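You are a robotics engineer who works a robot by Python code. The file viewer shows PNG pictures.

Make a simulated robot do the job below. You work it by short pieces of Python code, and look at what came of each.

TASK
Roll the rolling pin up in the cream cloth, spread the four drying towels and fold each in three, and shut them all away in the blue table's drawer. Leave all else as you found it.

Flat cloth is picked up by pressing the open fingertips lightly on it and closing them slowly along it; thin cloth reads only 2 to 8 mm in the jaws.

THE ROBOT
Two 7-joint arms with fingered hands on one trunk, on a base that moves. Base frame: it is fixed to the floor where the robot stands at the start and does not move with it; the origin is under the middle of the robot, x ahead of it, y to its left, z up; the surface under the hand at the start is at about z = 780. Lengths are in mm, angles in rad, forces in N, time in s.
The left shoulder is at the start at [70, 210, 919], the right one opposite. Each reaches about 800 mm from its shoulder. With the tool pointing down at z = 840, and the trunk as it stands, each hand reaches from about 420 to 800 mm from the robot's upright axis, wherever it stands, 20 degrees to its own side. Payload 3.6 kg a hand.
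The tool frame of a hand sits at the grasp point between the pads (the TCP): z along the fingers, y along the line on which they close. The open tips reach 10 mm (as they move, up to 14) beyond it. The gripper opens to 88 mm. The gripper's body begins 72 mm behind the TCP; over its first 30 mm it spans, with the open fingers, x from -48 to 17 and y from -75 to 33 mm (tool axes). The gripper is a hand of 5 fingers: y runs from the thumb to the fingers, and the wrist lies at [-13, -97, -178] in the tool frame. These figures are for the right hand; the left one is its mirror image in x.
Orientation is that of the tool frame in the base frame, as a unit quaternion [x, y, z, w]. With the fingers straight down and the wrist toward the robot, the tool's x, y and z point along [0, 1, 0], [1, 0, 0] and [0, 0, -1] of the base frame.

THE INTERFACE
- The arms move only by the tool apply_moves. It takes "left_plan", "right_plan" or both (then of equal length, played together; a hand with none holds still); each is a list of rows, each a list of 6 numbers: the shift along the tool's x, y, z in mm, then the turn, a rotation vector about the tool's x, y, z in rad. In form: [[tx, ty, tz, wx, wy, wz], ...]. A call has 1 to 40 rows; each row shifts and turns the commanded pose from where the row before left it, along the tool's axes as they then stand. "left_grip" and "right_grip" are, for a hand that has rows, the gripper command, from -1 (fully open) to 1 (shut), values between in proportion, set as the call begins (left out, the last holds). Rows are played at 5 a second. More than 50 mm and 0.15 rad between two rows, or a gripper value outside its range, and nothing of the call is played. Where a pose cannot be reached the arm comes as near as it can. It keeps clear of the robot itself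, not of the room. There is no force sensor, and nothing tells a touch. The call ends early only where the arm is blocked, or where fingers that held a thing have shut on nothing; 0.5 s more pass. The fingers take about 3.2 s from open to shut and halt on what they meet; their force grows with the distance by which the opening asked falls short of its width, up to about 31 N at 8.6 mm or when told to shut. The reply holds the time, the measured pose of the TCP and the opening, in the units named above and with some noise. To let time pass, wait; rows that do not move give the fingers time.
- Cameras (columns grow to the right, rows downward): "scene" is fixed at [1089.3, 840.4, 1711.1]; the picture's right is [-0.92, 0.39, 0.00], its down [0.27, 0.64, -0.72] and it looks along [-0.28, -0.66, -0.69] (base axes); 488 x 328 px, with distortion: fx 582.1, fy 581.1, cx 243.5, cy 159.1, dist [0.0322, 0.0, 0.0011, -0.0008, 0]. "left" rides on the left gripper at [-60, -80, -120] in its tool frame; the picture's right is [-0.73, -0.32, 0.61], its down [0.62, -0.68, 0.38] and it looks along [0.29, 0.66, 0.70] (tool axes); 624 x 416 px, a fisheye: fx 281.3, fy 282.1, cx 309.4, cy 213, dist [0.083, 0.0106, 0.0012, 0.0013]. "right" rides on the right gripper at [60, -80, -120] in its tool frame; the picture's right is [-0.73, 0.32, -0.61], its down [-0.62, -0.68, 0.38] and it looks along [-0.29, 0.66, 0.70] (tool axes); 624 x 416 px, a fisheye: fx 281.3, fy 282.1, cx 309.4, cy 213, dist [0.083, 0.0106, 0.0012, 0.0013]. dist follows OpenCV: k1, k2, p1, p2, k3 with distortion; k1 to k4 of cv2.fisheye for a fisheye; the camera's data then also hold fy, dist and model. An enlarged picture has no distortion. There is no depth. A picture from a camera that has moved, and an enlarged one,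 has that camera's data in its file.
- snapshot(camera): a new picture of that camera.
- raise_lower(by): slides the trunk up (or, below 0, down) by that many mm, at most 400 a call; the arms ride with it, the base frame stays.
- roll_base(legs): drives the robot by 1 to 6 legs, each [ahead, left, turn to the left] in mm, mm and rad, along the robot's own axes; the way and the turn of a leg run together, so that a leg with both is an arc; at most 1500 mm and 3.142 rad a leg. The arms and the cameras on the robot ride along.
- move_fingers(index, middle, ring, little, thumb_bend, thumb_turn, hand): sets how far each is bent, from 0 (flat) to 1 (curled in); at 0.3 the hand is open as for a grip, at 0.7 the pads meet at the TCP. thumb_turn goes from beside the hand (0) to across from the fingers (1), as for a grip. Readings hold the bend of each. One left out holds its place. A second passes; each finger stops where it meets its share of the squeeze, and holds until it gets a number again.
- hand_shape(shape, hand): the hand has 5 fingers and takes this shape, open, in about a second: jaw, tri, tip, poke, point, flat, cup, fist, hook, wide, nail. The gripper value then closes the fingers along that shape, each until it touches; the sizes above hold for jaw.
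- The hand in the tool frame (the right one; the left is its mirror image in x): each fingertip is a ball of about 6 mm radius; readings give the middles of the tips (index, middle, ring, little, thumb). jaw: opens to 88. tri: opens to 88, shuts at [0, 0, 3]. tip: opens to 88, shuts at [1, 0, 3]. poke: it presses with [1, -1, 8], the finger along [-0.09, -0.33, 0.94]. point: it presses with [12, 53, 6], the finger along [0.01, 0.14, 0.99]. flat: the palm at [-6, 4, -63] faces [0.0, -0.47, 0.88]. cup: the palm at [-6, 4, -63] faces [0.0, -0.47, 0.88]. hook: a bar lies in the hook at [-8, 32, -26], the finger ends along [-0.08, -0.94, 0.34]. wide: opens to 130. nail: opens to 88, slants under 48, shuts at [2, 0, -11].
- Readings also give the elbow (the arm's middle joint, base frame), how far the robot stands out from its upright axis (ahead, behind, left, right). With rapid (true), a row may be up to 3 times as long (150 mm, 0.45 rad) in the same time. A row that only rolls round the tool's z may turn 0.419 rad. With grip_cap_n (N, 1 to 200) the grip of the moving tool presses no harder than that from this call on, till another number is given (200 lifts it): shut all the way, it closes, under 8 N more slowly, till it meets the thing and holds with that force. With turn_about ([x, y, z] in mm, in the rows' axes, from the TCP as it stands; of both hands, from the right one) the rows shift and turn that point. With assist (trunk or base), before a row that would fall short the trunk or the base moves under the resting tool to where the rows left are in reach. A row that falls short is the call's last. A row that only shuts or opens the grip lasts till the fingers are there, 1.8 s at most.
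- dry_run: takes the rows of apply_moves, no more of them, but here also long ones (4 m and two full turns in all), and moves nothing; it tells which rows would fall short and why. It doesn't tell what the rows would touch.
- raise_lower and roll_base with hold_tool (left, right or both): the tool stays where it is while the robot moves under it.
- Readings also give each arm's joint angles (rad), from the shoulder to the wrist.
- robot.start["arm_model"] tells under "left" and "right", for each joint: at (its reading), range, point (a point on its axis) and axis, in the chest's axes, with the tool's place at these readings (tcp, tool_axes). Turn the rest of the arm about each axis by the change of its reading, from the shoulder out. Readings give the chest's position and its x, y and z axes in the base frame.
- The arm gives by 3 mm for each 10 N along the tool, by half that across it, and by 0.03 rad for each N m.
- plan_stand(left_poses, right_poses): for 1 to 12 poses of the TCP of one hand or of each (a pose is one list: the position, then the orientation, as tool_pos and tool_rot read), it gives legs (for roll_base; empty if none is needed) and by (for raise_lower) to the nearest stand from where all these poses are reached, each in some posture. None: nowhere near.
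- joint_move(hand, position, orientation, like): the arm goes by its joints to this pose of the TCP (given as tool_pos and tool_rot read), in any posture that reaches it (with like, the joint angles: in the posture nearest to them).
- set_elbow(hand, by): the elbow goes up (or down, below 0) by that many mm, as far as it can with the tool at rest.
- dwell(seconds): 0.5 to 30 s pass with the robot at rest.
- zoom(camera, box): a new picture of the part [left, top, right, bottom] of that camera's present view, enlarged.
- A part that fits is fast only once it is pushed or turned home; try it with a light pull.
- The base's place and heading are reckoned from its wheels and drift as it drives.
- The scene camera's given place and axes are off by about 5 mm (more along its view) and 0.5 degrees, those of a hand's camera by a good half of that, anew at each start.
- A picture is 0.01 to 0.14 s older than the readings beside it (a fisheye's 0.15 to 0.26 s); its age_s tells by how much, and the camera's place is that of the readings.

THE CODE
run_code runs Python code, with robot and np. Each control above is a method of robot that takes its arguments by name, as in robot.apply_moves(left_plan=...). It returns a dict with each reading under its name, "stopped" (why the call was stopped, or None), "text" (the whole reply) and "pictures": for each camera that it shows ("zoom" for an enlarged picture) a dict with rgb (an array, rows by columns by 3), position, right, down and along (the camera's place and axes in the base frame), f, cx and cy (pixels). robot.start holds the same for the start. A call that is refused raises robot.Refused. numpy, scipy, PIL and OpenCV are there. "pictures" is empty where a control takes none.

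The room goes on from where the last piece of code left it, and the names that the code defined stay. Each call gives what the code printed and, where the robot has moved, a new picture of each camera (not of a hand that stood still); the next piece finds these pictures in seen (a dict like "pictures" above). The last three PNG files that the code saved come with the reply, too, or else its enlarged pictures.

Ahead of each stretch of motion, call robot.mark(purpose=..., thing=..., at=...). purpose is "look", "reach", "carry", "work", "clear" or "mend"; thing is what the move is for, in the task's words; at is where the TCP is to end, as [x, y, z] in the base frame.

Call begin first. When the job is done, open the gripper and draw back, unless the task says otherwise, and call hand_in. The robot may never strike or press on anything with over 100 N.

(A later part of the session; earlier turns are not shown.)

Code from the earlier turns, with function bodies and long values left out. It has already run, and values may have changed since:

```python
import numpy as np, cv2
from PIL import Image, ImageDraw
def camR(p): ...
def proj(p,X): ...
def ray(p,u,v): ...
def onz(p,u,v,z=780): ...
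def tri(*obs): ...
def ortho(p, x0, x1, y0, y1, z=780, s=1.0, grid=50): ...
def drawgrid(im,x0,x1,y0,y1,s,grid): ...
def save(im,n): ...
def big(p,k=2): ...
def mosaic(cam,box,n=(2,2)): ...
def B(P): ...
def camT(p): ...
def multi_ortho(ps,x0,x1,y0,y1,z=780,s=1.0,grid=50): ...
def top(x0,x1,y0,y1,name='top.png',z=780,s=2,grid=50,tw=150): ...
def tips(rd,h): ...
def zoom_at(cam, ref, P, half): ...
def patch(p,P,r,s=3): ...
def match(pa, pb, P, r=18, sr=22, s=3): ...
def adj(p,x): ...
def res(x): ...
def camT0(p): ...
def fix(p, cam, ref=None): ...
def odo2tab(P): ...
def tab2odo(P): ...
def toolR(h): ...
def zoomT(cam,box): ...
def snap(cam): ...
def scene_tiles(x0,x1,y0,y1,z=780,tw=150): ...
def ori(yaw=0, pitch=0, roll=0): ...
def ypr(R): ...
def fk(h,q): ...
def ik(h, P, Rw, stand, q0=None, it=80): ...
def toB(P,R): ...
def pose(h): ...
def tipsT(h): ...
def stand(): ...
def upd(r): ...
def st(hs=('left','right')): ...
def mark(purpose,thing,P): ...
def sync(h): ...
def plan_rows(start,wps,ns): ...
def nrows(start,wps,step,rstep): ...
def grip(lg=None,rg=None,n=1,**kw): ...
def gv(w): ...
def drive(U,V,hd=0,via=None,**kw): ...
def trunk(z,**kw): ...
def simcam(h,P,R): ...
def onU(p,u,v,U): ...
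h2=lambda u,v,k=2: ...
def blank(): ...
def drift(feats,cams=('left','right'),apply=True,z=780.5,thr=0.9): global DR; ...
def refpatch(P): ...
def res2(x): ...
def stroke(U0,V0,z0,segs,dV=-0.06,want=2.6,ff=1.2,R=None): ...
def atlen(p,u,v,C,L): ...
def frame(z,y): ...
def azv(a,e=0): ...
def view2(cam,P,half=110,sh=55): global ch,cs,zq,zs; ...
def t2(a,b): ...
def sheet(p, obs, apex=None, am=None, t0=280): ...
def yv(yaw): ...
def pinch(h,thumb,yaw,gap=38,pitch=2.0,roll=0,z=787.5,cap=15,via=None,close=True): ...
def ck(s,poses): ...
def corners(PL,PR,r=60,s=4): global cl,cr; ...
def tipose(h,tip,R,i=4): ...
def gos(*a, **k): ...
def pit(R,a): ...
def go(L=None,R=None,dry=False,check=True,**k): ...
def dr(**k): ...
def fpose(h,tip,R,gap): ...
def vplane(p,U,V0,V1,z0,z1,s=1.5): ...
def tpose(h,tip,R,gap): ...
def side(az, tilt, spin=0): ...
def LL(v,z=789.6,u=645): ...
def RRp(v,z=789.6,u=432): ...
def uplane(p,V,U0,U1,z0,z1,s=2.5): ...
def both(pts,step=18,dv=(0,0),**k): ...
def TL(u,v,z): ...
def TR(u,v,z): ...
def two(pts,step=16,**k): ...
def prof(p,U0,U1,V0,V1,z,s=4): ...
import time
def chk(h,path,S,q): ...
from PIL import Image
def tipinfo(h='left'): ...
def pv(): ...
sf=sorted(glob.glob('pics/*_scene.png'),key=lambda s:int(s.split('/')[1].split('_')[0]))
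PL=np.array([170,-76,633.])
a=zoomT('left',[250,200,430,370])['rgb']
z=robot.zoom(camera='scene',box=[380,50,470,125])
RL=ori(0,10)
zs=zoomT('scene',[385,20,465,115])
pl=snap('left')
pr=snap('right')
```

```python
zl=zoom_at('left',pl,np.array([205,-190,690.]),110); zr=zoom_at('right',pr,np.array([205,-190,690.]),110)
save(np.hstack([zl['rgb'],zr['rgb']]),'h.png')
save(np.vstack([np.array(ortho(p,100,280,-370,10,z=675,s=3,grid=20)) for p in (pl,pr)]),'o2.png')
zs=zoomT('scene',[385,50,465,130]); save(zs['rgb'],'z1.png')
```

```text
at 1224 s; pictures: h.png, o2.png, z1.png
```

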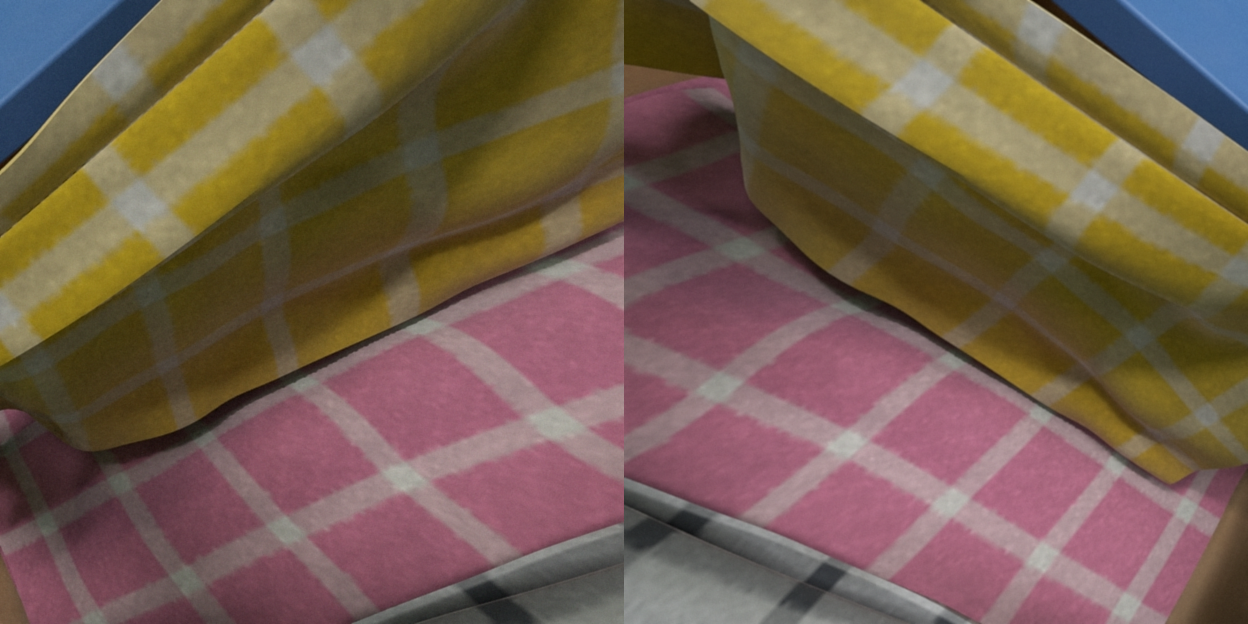

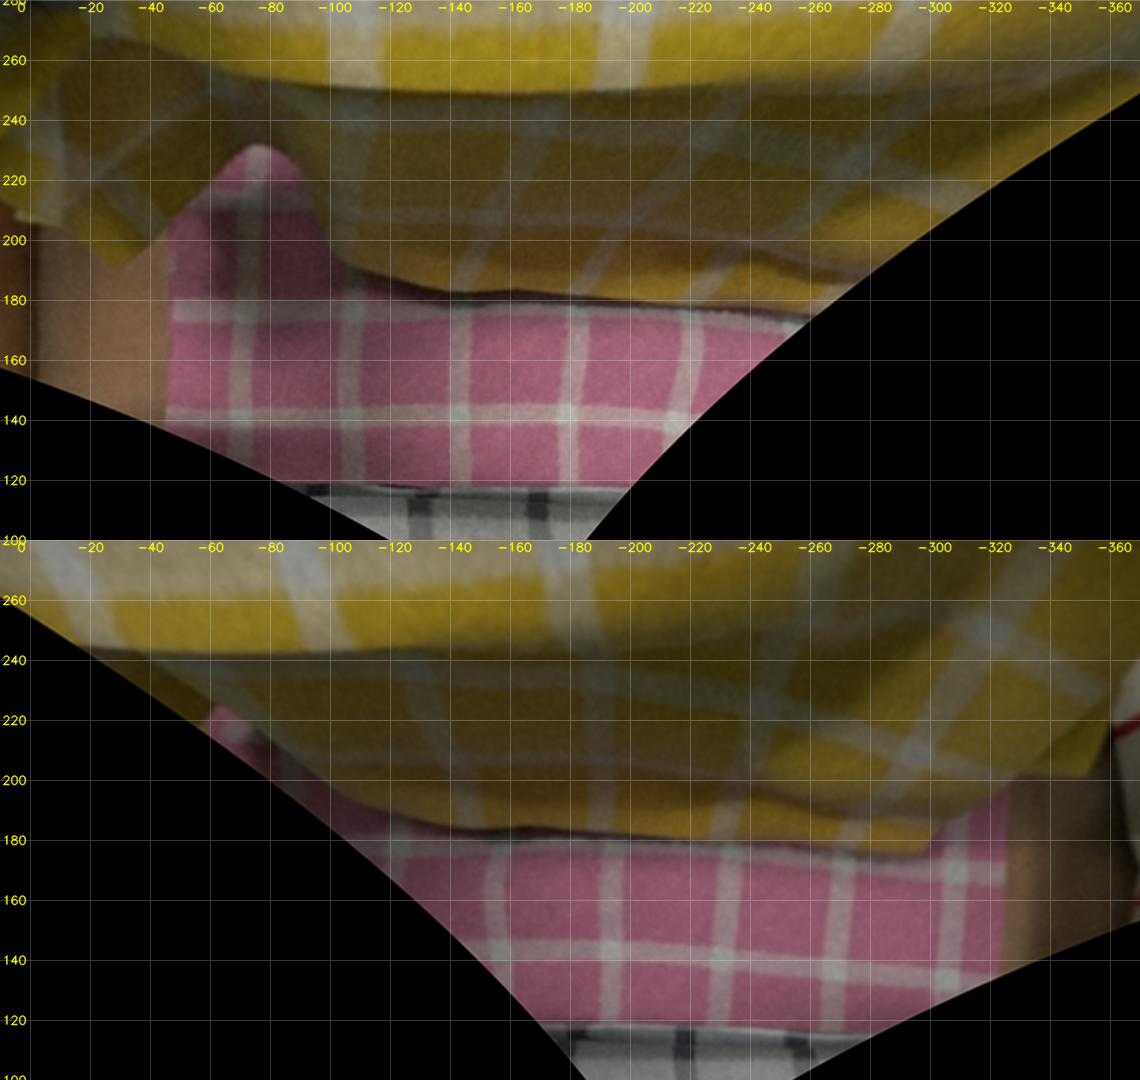

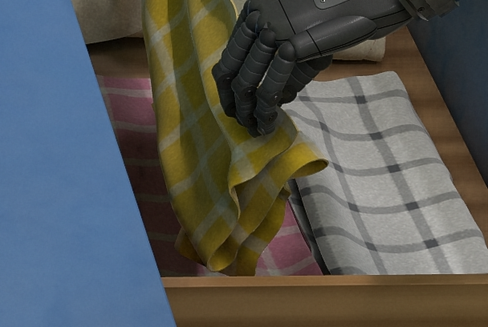

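```python
mark('mend','yellow towel',[225,-75,745])
RL=ori(0,24); RR=ori(0,24)
two([(262,785,262,815),(264,768,264,796)],step=13)
time.sleep(0.4)
pl=snap('left'); pr=snap('right')
o1=np.array(ortho(pr,140,320,-370,10,z=635,s=2.6,grid=20))
two([(245,752,245,782),(226,742,226,770)],step=8)
time.sleep(0.3)
pl=snap('left'); pr=snap('right')
save(np.vstack([o1]+[np.array(ortho(p,140,320,-370,10,z=635,s=2.6,grid=20)) for p in (pl,pr)]),'o2.png')
zs=zoomT('scene',[375,40,455,125]); save(zs['rgb'],'z1.png')
```

```text
left [263.8 -74.3 768.4] [ 0.2 24.1  0.1] err [-0.2  0.7  0.4] gap 6.4
right [ 263.4 -297.7  796. ] [ 0.1 24.2 -0.1] err [-0.6 -0.7 -0. ] gap 4.1
left [225.9 -74.1 742.4] [ 0.2 24.1  0.1] err [-0.1  0.9  0.4] gap 6.4
right [ 225.3 -297.6  770.1] [ 0.1 24.2 -0.1] err [-0.7 -0.6  0.1] gap 4.1
at 1229 s; pictures: scene, right, left, o2.png, z1.png
```

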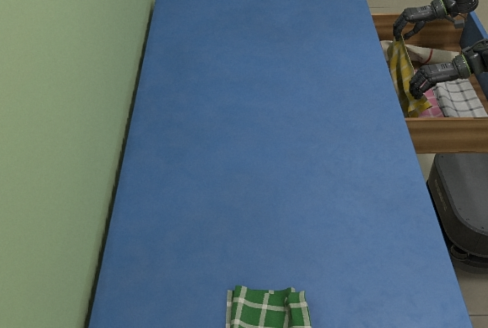

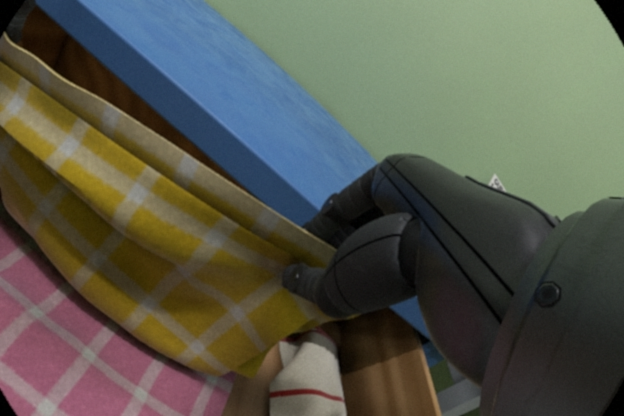

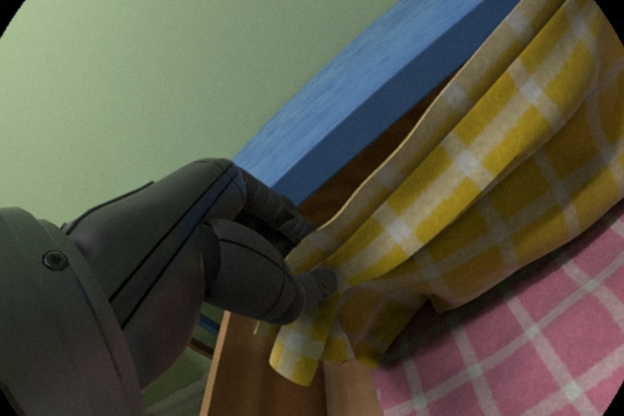

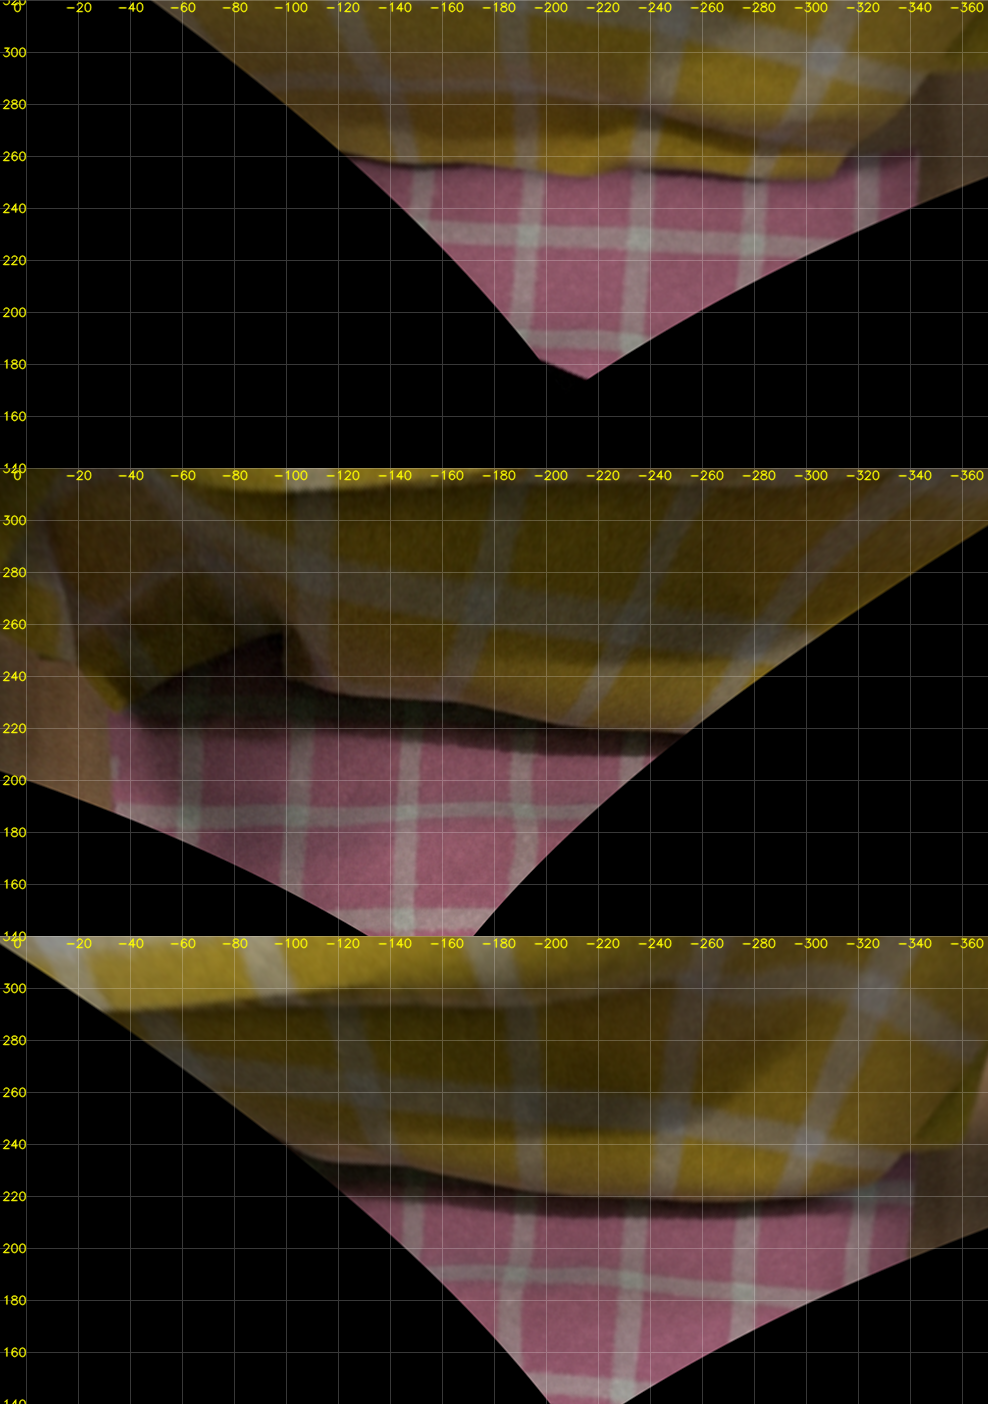

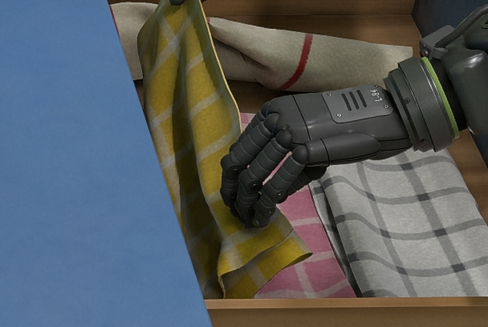

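```python
mark('mend','yellow towel',[178,-75,648])
two([(236,714,236,736)],step=10)
RL=ori(0,18); RR=ori(0,18)
two([(207,680,197,692)],step=10)
RL=ori(0,10); RR=ori(0,10)
two([(180,650,160,652)],step=10)
time.sleep(0.3)
pl=snap('left'); pr=snap('right')
save(np.vstack([np.array(ortho(p,80,300,-370,10,z=638,s=2.6,grid=20)) for p in (pl,pr)]),'o2.png')
zs=zoomT('scene',[380,45,465,125]); save(zs['rgb'],'z1.png')
pv()
```

```text
left [235.5 -74.  714.9] [ 0.2 24.1  0.1] err [-0.5  1.   0.9] gap 6.4
right [ 235.1 -298.   736.2] [ 0.1 24.2 -0.1] err [-0.9 -1.   0.2] gap 4.1
left [206.9 -74.1 680.4] [ 0.2 18.2  0.2] err [-0.1  0.9  0.4] gap 6.4
right [ 196.5 -297.3  691.6] [ 0.  18.1  0.1] err [-0.5 -0.3 -0.4] gap 4.1
left [179.6 -74.  650.6] [0.2 9.9 0.1] err [-0.4  1.   0.6] gap 6.4
right [ 159.4 -297.5  651.6] [-0.  10.3 -0. ] err [-0.6 -0.5 -0.4] gap 4.1
at 1234 s; pictures: scene, right, left, o2.png, z1.png, pv.png
```

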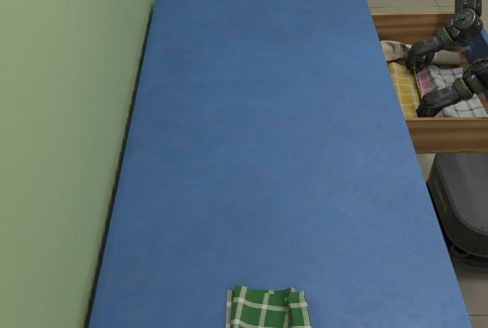

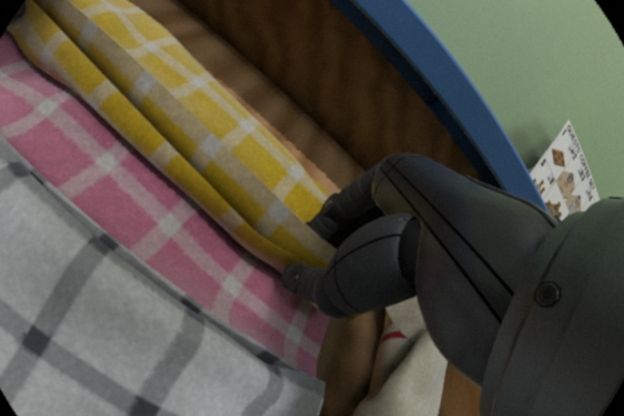

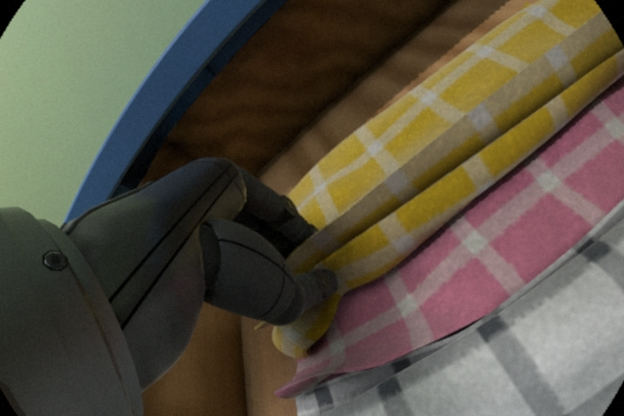

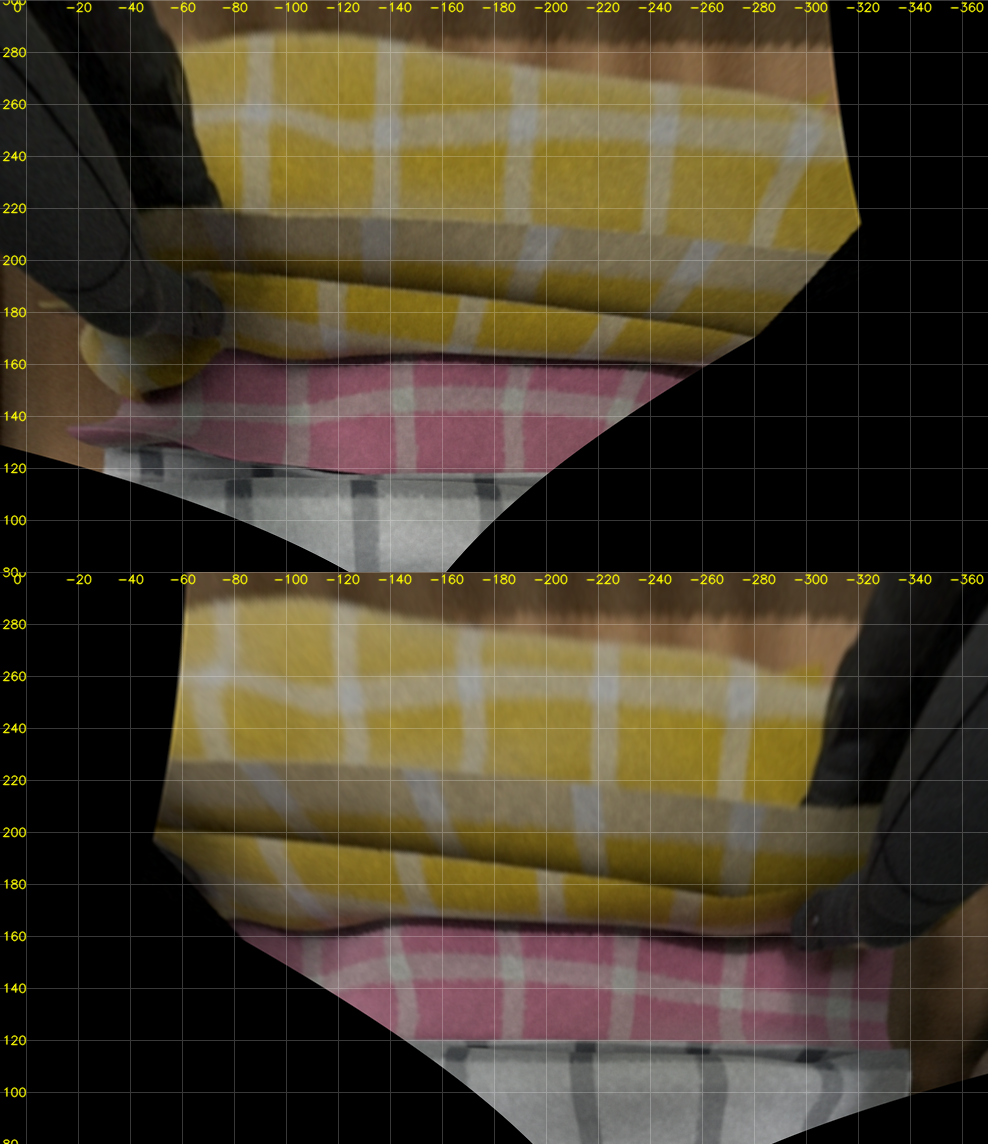

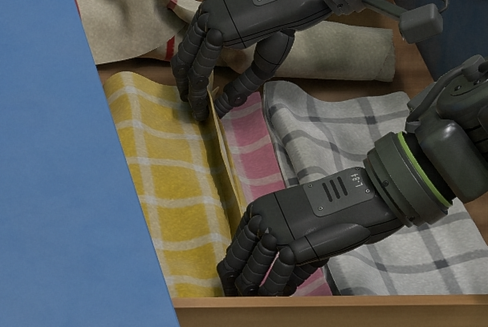

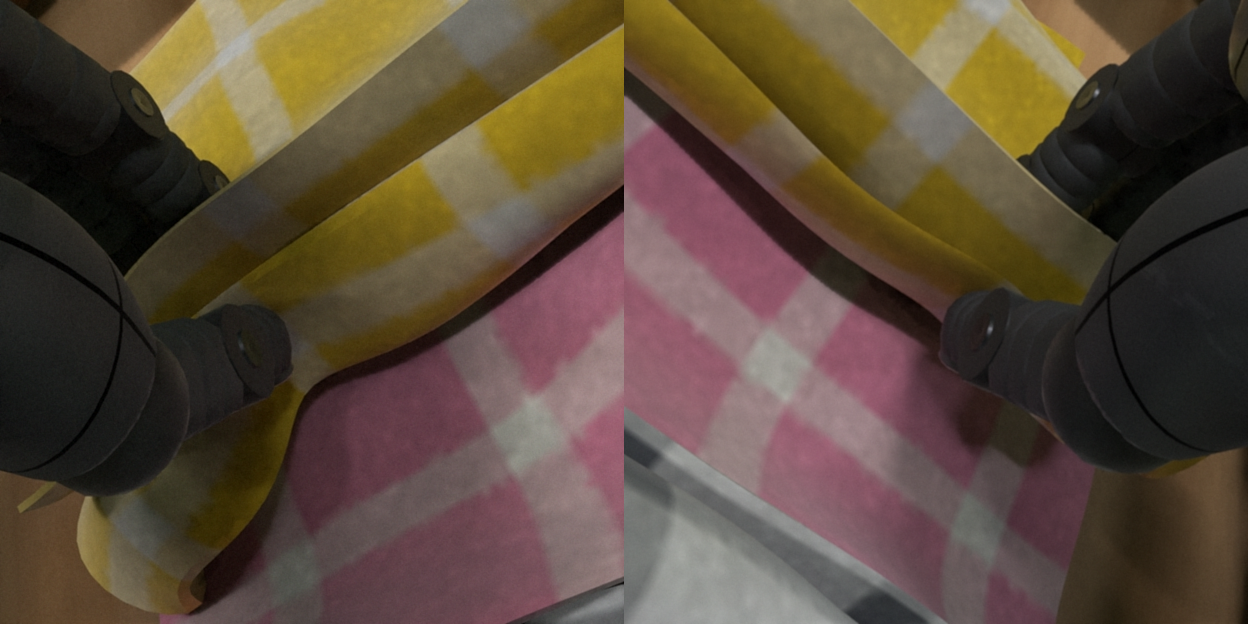

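```python
RL=ori(0,3); RR=ori(0,8)
two([(166,643,147,647),(163,636,145,644)],step=8)
mark('clear','yellow towel',[145,-75,690])
grip(lg=gv(16),rg=gv(14),n=1)
two([(149,636,130,646)],step=2.7,lg=gv(44),rg=gv(44),hold=2)
two([(147,655,128,660),(152,690,140,690)],step=9)
time.sleep(0.4)
pl=snap('left'); pr=snap('right')
save(np.vstack([np.array(ortho(p,60,300,-370,10,z=642,s=2.6,grid=20)) for p in (pl,pr)]),'o2.png')
zs=zoomT('scene',[380,45,465,125]); save(zs['rgb'],'z1.png')
```

```text
left [163.1 -74.5 638.1] [ 0.2  3.2 -0.2] err [0.1 0.5 2.1] gap 6.2
right [ 144.2 -297.4  643.3] [-0.1  8.2  0.1] err [-0.8 -0.4 -0.7] gap 4.1
gaps 19.1 14.5
left [149.1 -74.6 637.2] [ 0.2  3.3 -0.2] err [0.1 0.4 1.2] gap 45.3
right [ 129.4 -297.8  645.6] [-0.1  8.1  0. ] err [-0.6 -0.8 -0.4] gap 44.6
left [151.6 -74.4 690.5] [ 0.2  3.1 -0.3] err [-0.4  0.6  0.5] gap 43.9
right [ 139.5 -297.8  689.8] [-0.1  8.1  0. ] err [-0.5 -0.8 -0.2] gap 44.4
at 1242 s; pictures: scene, right, left, o2.png, z1.png
```

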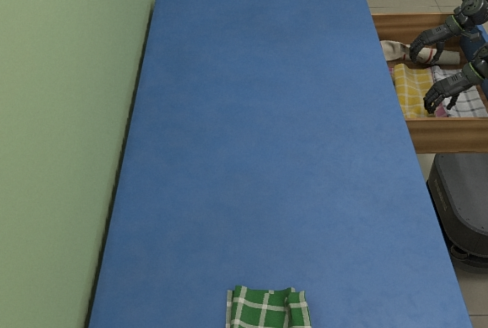

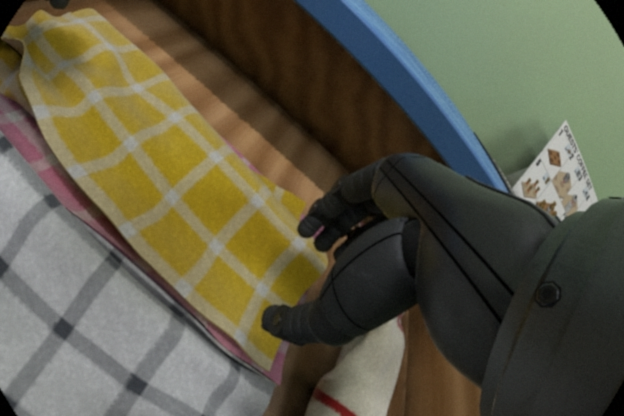

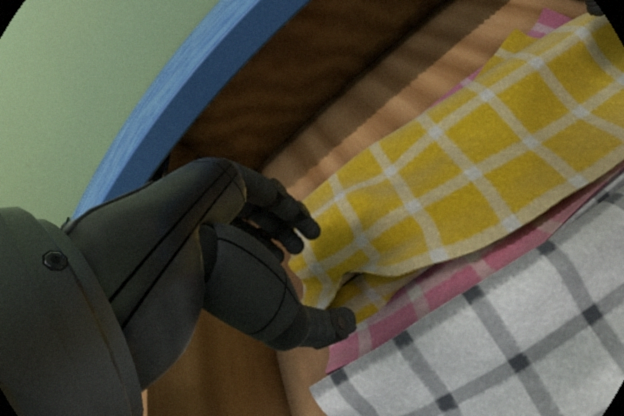

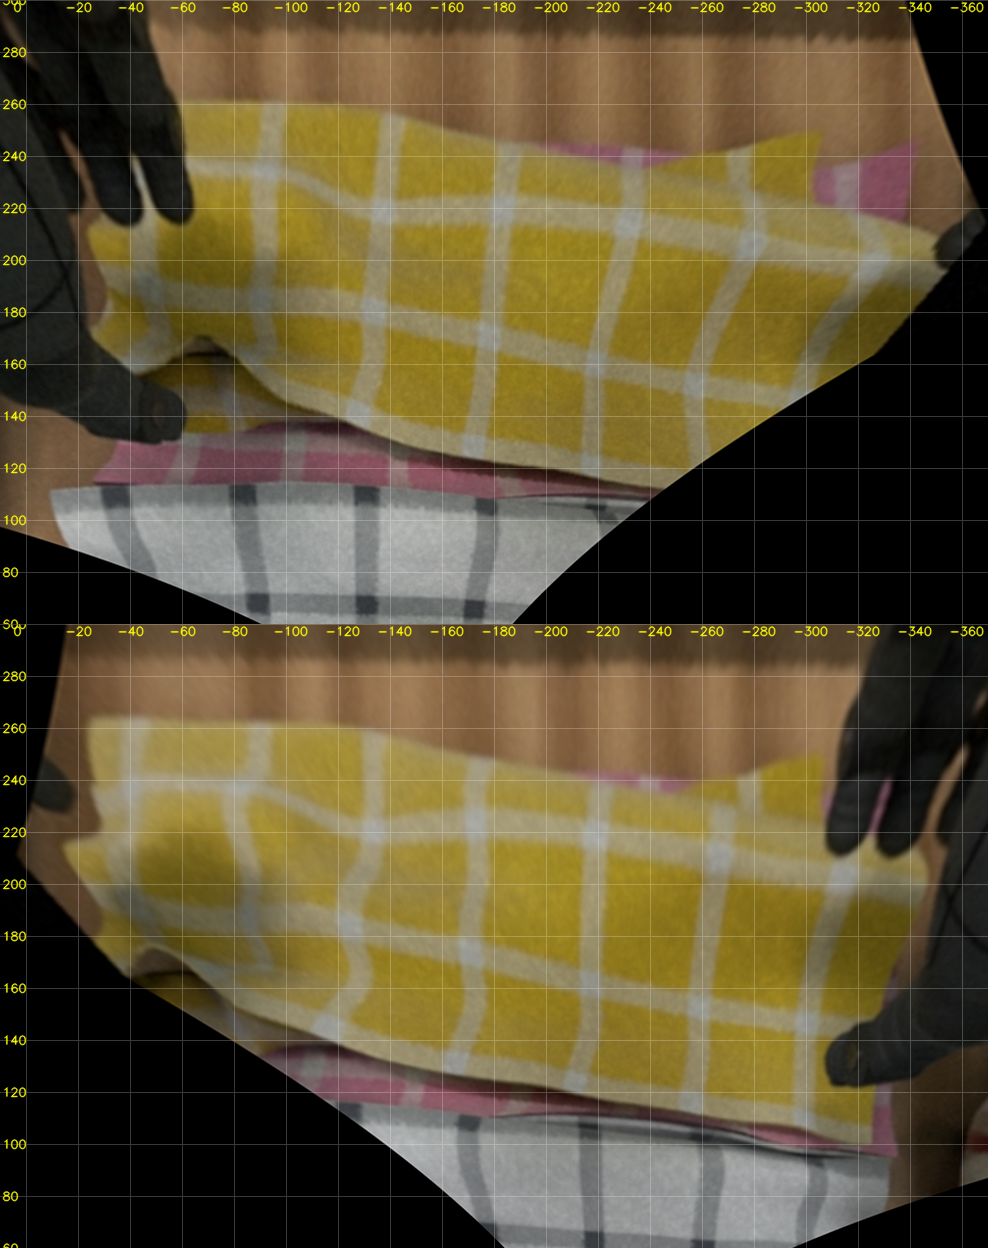

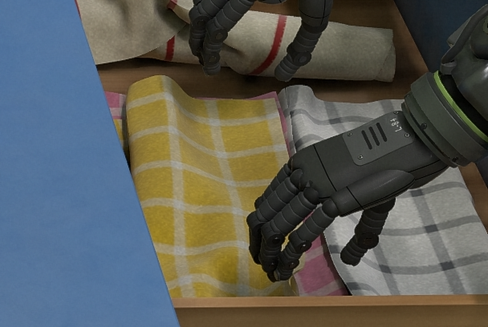

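```python
cand=[f_ for f_ in sf if 1500<int(f_.split('/')[1].split('_')[0])<1640]
tiles=[]
for f_ in cand[:24]:
    im_=Image.open(f_).convert('RGB').resize((325,218)); ImageDraw.Draw(im_).text((2,2),f_[5:9],fill=(255,255,0)); tiles.append(np.array(im_))
while len(tiles)%4: tiles.append(np.zeros_like(tiles[0]))
save(np.vstack([np.hstack(tiles[i:i+4]) for i in range(0,len(tiles),4)]),'sheet.png')
```

```text
at 1242 s; pictures: sheet.png
```

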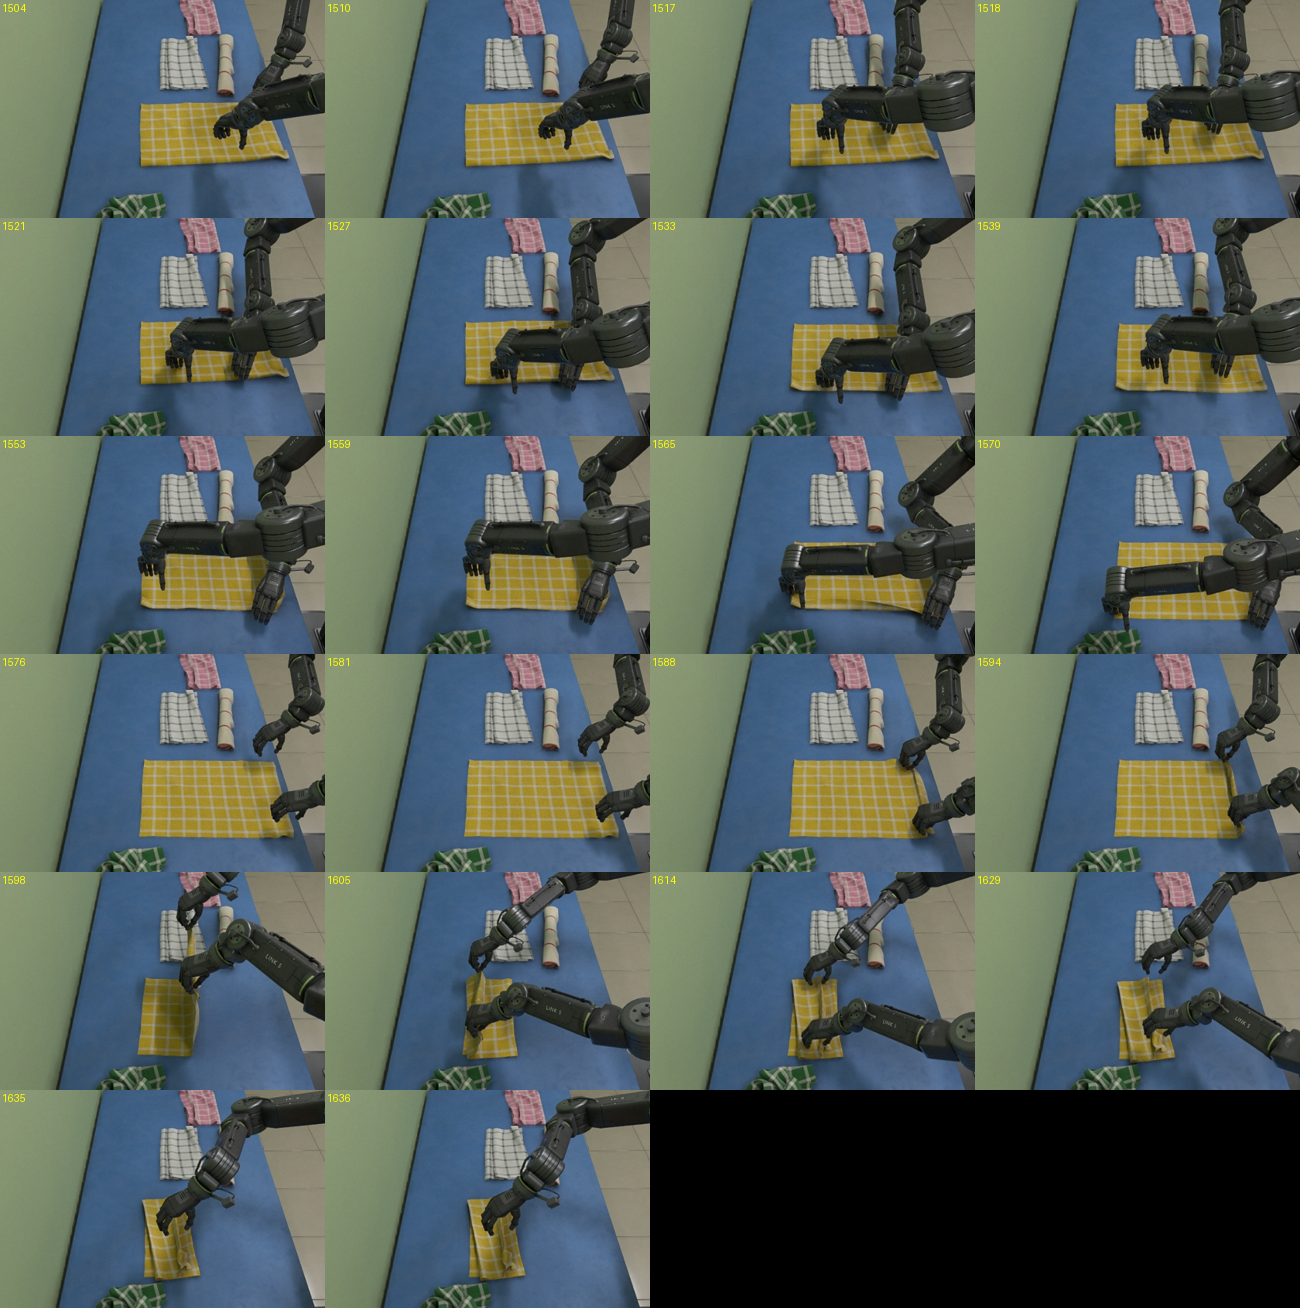

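```python
ps=snap('scene')
p_=dict(ps); p_['rgb']=np.array(Image.open('pics/1576_scene.png').convert('RGB'))
save(np.array(ortho(p_,260,800,200,620,z=782,s=1.5,grid=50)),'o.png')
zl=zoom_at('left',pl,np.array([190,-130,645.]),130); zr=zoom_at('right',pr,np.array([190,-240,645.]),130)
save(np.hstack([zl['rgb'],zr['rgb']]),'h.png')
```

```text
at 1242 s; pictures: o.png, h.png
```

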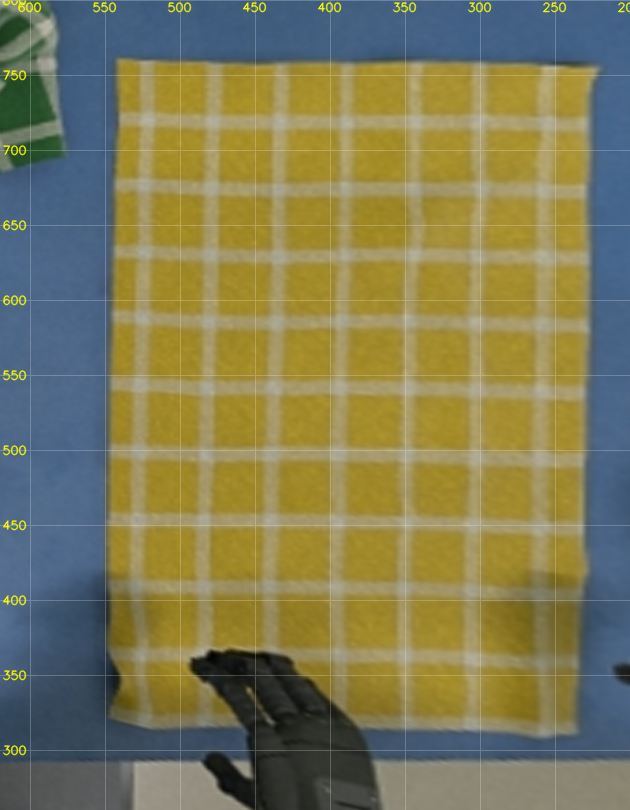

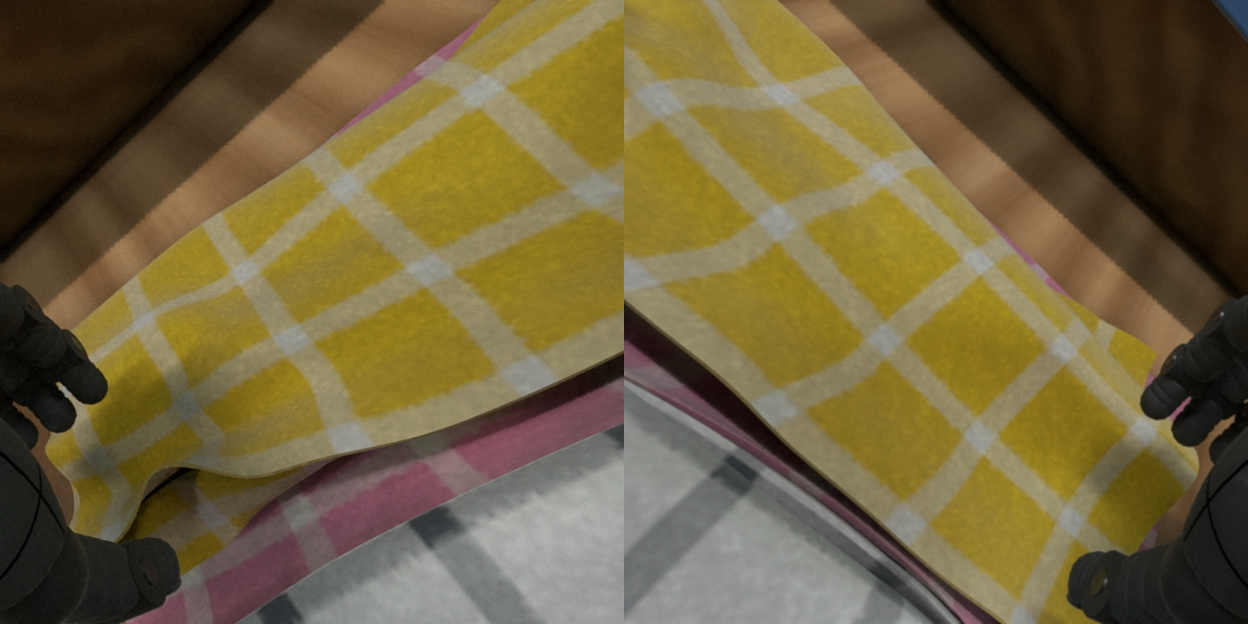

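```python
mark('look','yellow towel',[185,-475,772])
go(R=[(np.array([165,-350,738.]),ori(20,4)),(np.array([185,-475,772.]),ori(55,0))],step=24)
time.sleep(0.4)
pr=snap('right')
z=zoom_at('right',pr,np.array([175,-325,640.]),75); save(z['rgb'],'z1.png')
save(np.array(uplane(z,-325,70,280,610,690,6)),'u.png')
z=zoom_at('right',pr,np.array([50,-325,640.]),75); save(z['rgb'],'z2.png')
```

```text
right [ 184.1 -475.2  772.2] [54.9 -0.1 -0.1] err [-0.9 -0.2  0.2] gap 44.4
at 1245 s; pictures: scene, right, z1.png, u.png, z2.png
```

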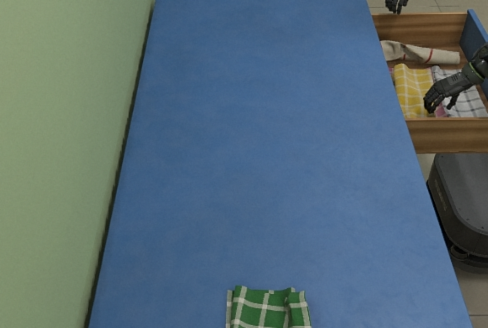

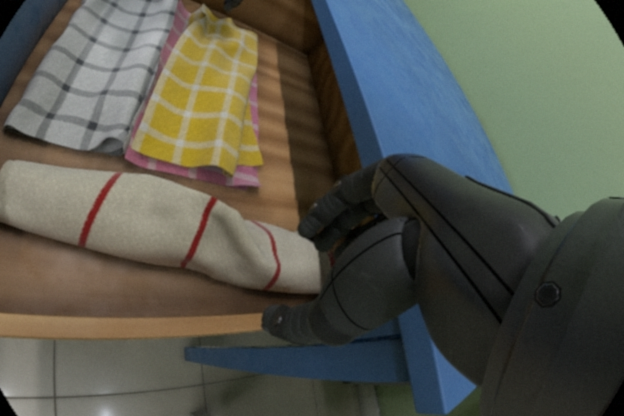

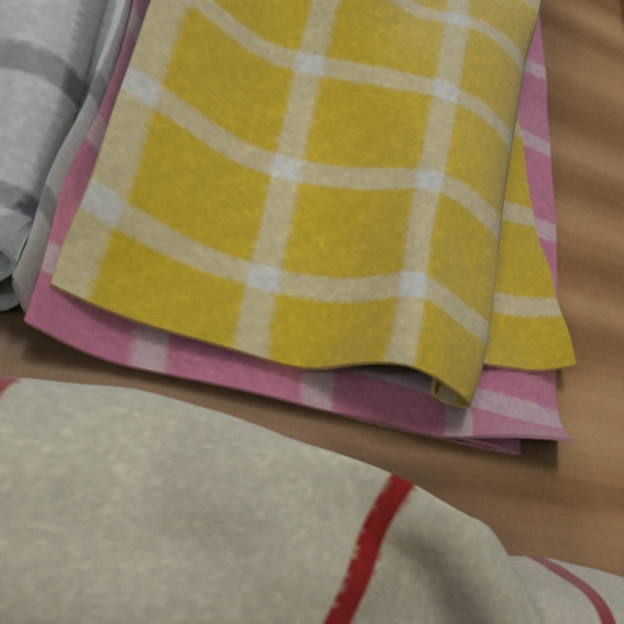

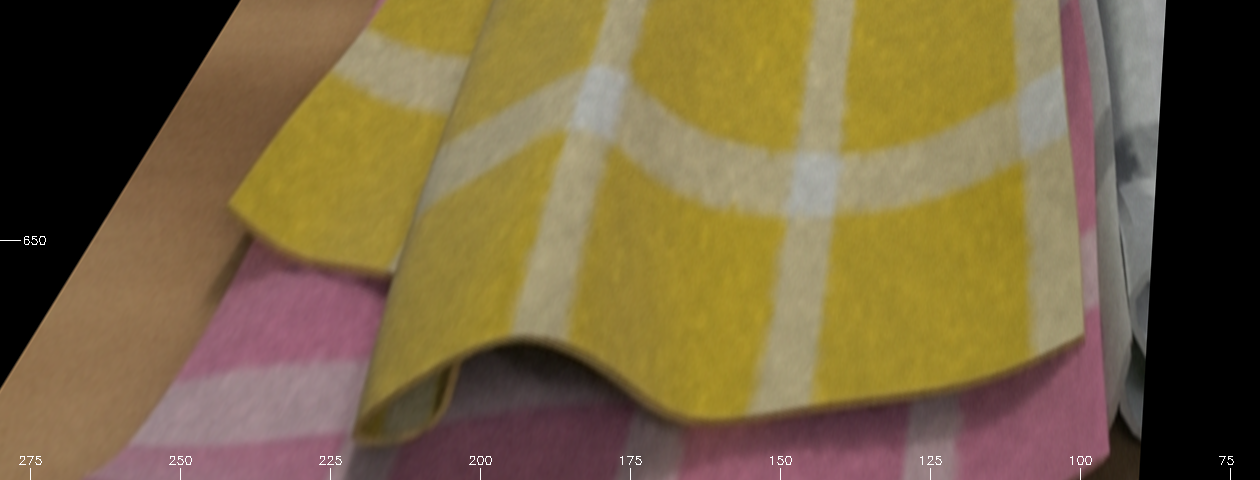

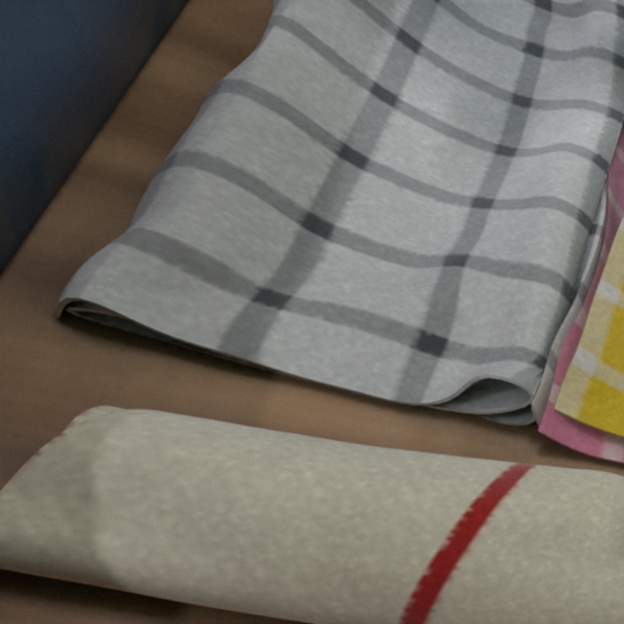

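```python
save(np.array(ortho(pr,-60,300,-380,30,z=636,s=2.4,grid=20)),'o.png')
import linecache
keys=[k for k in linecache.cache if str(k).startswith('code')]
print(len(keys))
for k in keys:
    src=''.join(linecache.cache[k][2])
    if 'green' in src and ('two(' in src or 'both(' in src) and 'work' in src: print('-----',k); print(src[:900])
```

```text
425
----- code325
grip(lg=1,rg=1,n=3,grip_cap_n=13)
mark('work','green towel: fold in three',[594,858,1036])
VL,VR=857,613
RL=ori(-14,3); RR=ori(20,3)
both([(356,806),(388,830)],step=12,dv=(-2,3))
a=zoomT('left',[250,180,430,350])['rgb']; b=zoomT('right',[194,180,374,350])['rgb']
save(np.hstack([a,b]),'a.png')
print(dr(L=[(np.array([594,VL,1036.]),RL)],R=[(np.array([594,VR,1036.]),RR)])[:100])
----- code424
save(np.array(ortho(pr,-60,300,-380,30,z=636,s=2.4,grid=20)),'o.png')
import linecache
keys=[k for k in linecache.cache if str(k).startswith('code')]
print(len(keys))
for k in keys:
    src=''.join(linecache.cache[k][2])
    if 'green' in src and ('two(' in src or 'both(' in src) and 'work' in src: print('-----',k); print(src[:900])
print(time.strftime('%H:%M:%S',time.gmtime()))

at 1245 s; pictures: o.png
```

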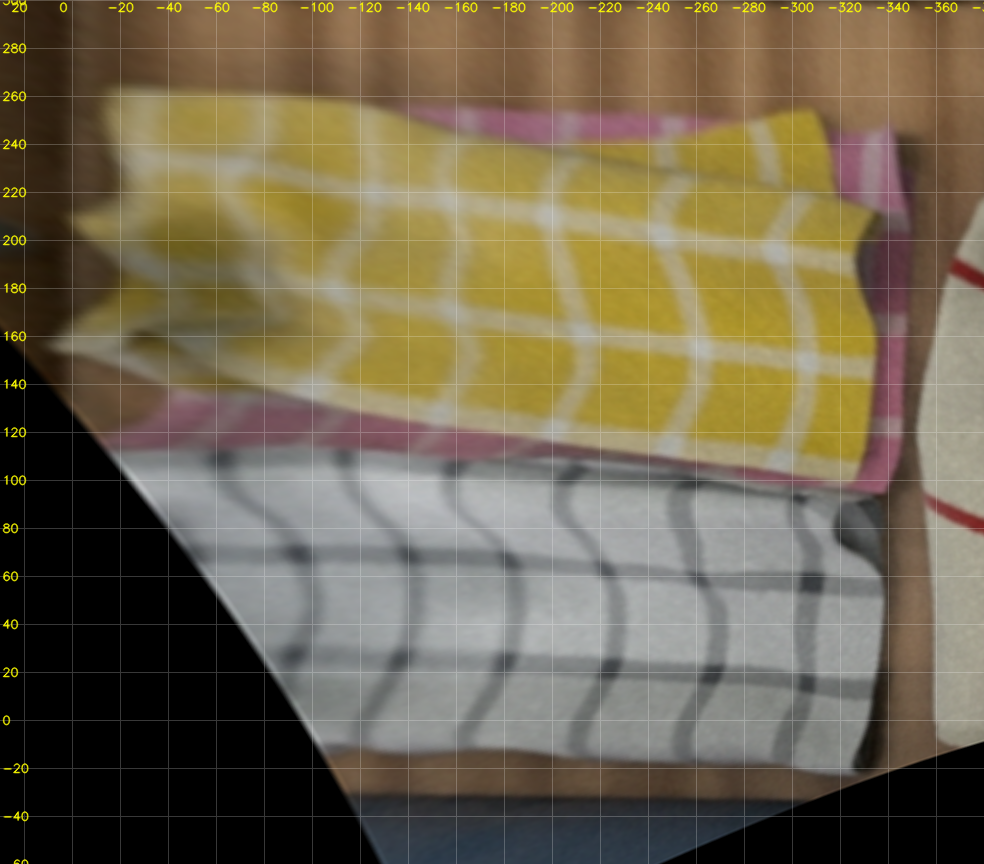

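```python
mark('mend','pink and yellow towels',[230,-85,637])
RL=ori(0,1); RR=ori(0,1)
go(L=[(np.array([180,-80,685.]),RL),(np.array([203,-85,675.]),RL)],R=[(np.array([180,-360,740.]),ori(22,1)),(np.array([186,-280,675.]),RR)],step=22)
VL,VR=-85,-280
gos(L=[(np.array([203,VL,636.5]),RL)],R=[(np.array([186,VR,636.5]),RR)],step=9,hold=1)
gos(L=[(np.array([228,VL,636.5]),RL)],R=[(np.array([228,VR,636.5]),RR)],step=6,hold=1)
go(L=[(np.array([226,VL,672.]),RL),(np.array([160,-65,700.]),RL),(np.array([100,-60,690.]),ori(0,-3))],R=[(np.array([226,VR,672.]),RR),(np.array([160,-292,700.]),RR),(np.array([90,-296,690.]),ori(0,-3))],step=16)
time.sleep(0.3)
pl=snap('left'); pr=snap('right')
save(np.vstack([np.array(ortho(p,-50,310,-370,10,z=634,s=2.2,grid=20)) for p in (pl,pr)]),'o2.png')
zs=zoomT('scene',[385,45,488,125]); save(zs['rgb'],'z1.png')
```

```text
left [202.7 -83.5 675.6] [0.2 1.2 0. ] err [-0.3  1.5  0.6] gap 43.9
right [ 185.3 -279.8  674.7] [-0.1  1.2 -0.1] err [-0.7  0.2 -0.3] gap 44.4
left [202.9 -84.3 637.8] [0.2 1.2 0. ] err [-0.1  0.7  1.3] gap 43.7
right [ 185.9 -280.   637.6] [ 0.   1.1 -0. ] err [-0.1  0.   1.1] gap 43.9
left [227.9 -84.1 638. ] [ 0.3  1.1 -0. ] err [-0.1  0.9  1.5] gap 44.4
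right [ 228.2 -279.8  637.7] [0.  1.2 0. ] err [0.2 0.2 1.2] gap 26.7
left [ 99.9 -59.8 689.8] [ 0.3 -2.9  0.1] err [-0.1  0.2 -0.2] gap 43.5
right [  89.4 -296.2  689.2] [-0.1 -2.7  0. ] err [-0.6 -0.2 -0.8] gap 43.2
at 1256 s; pictures: scene, right, left, o2.png, z1.png
```

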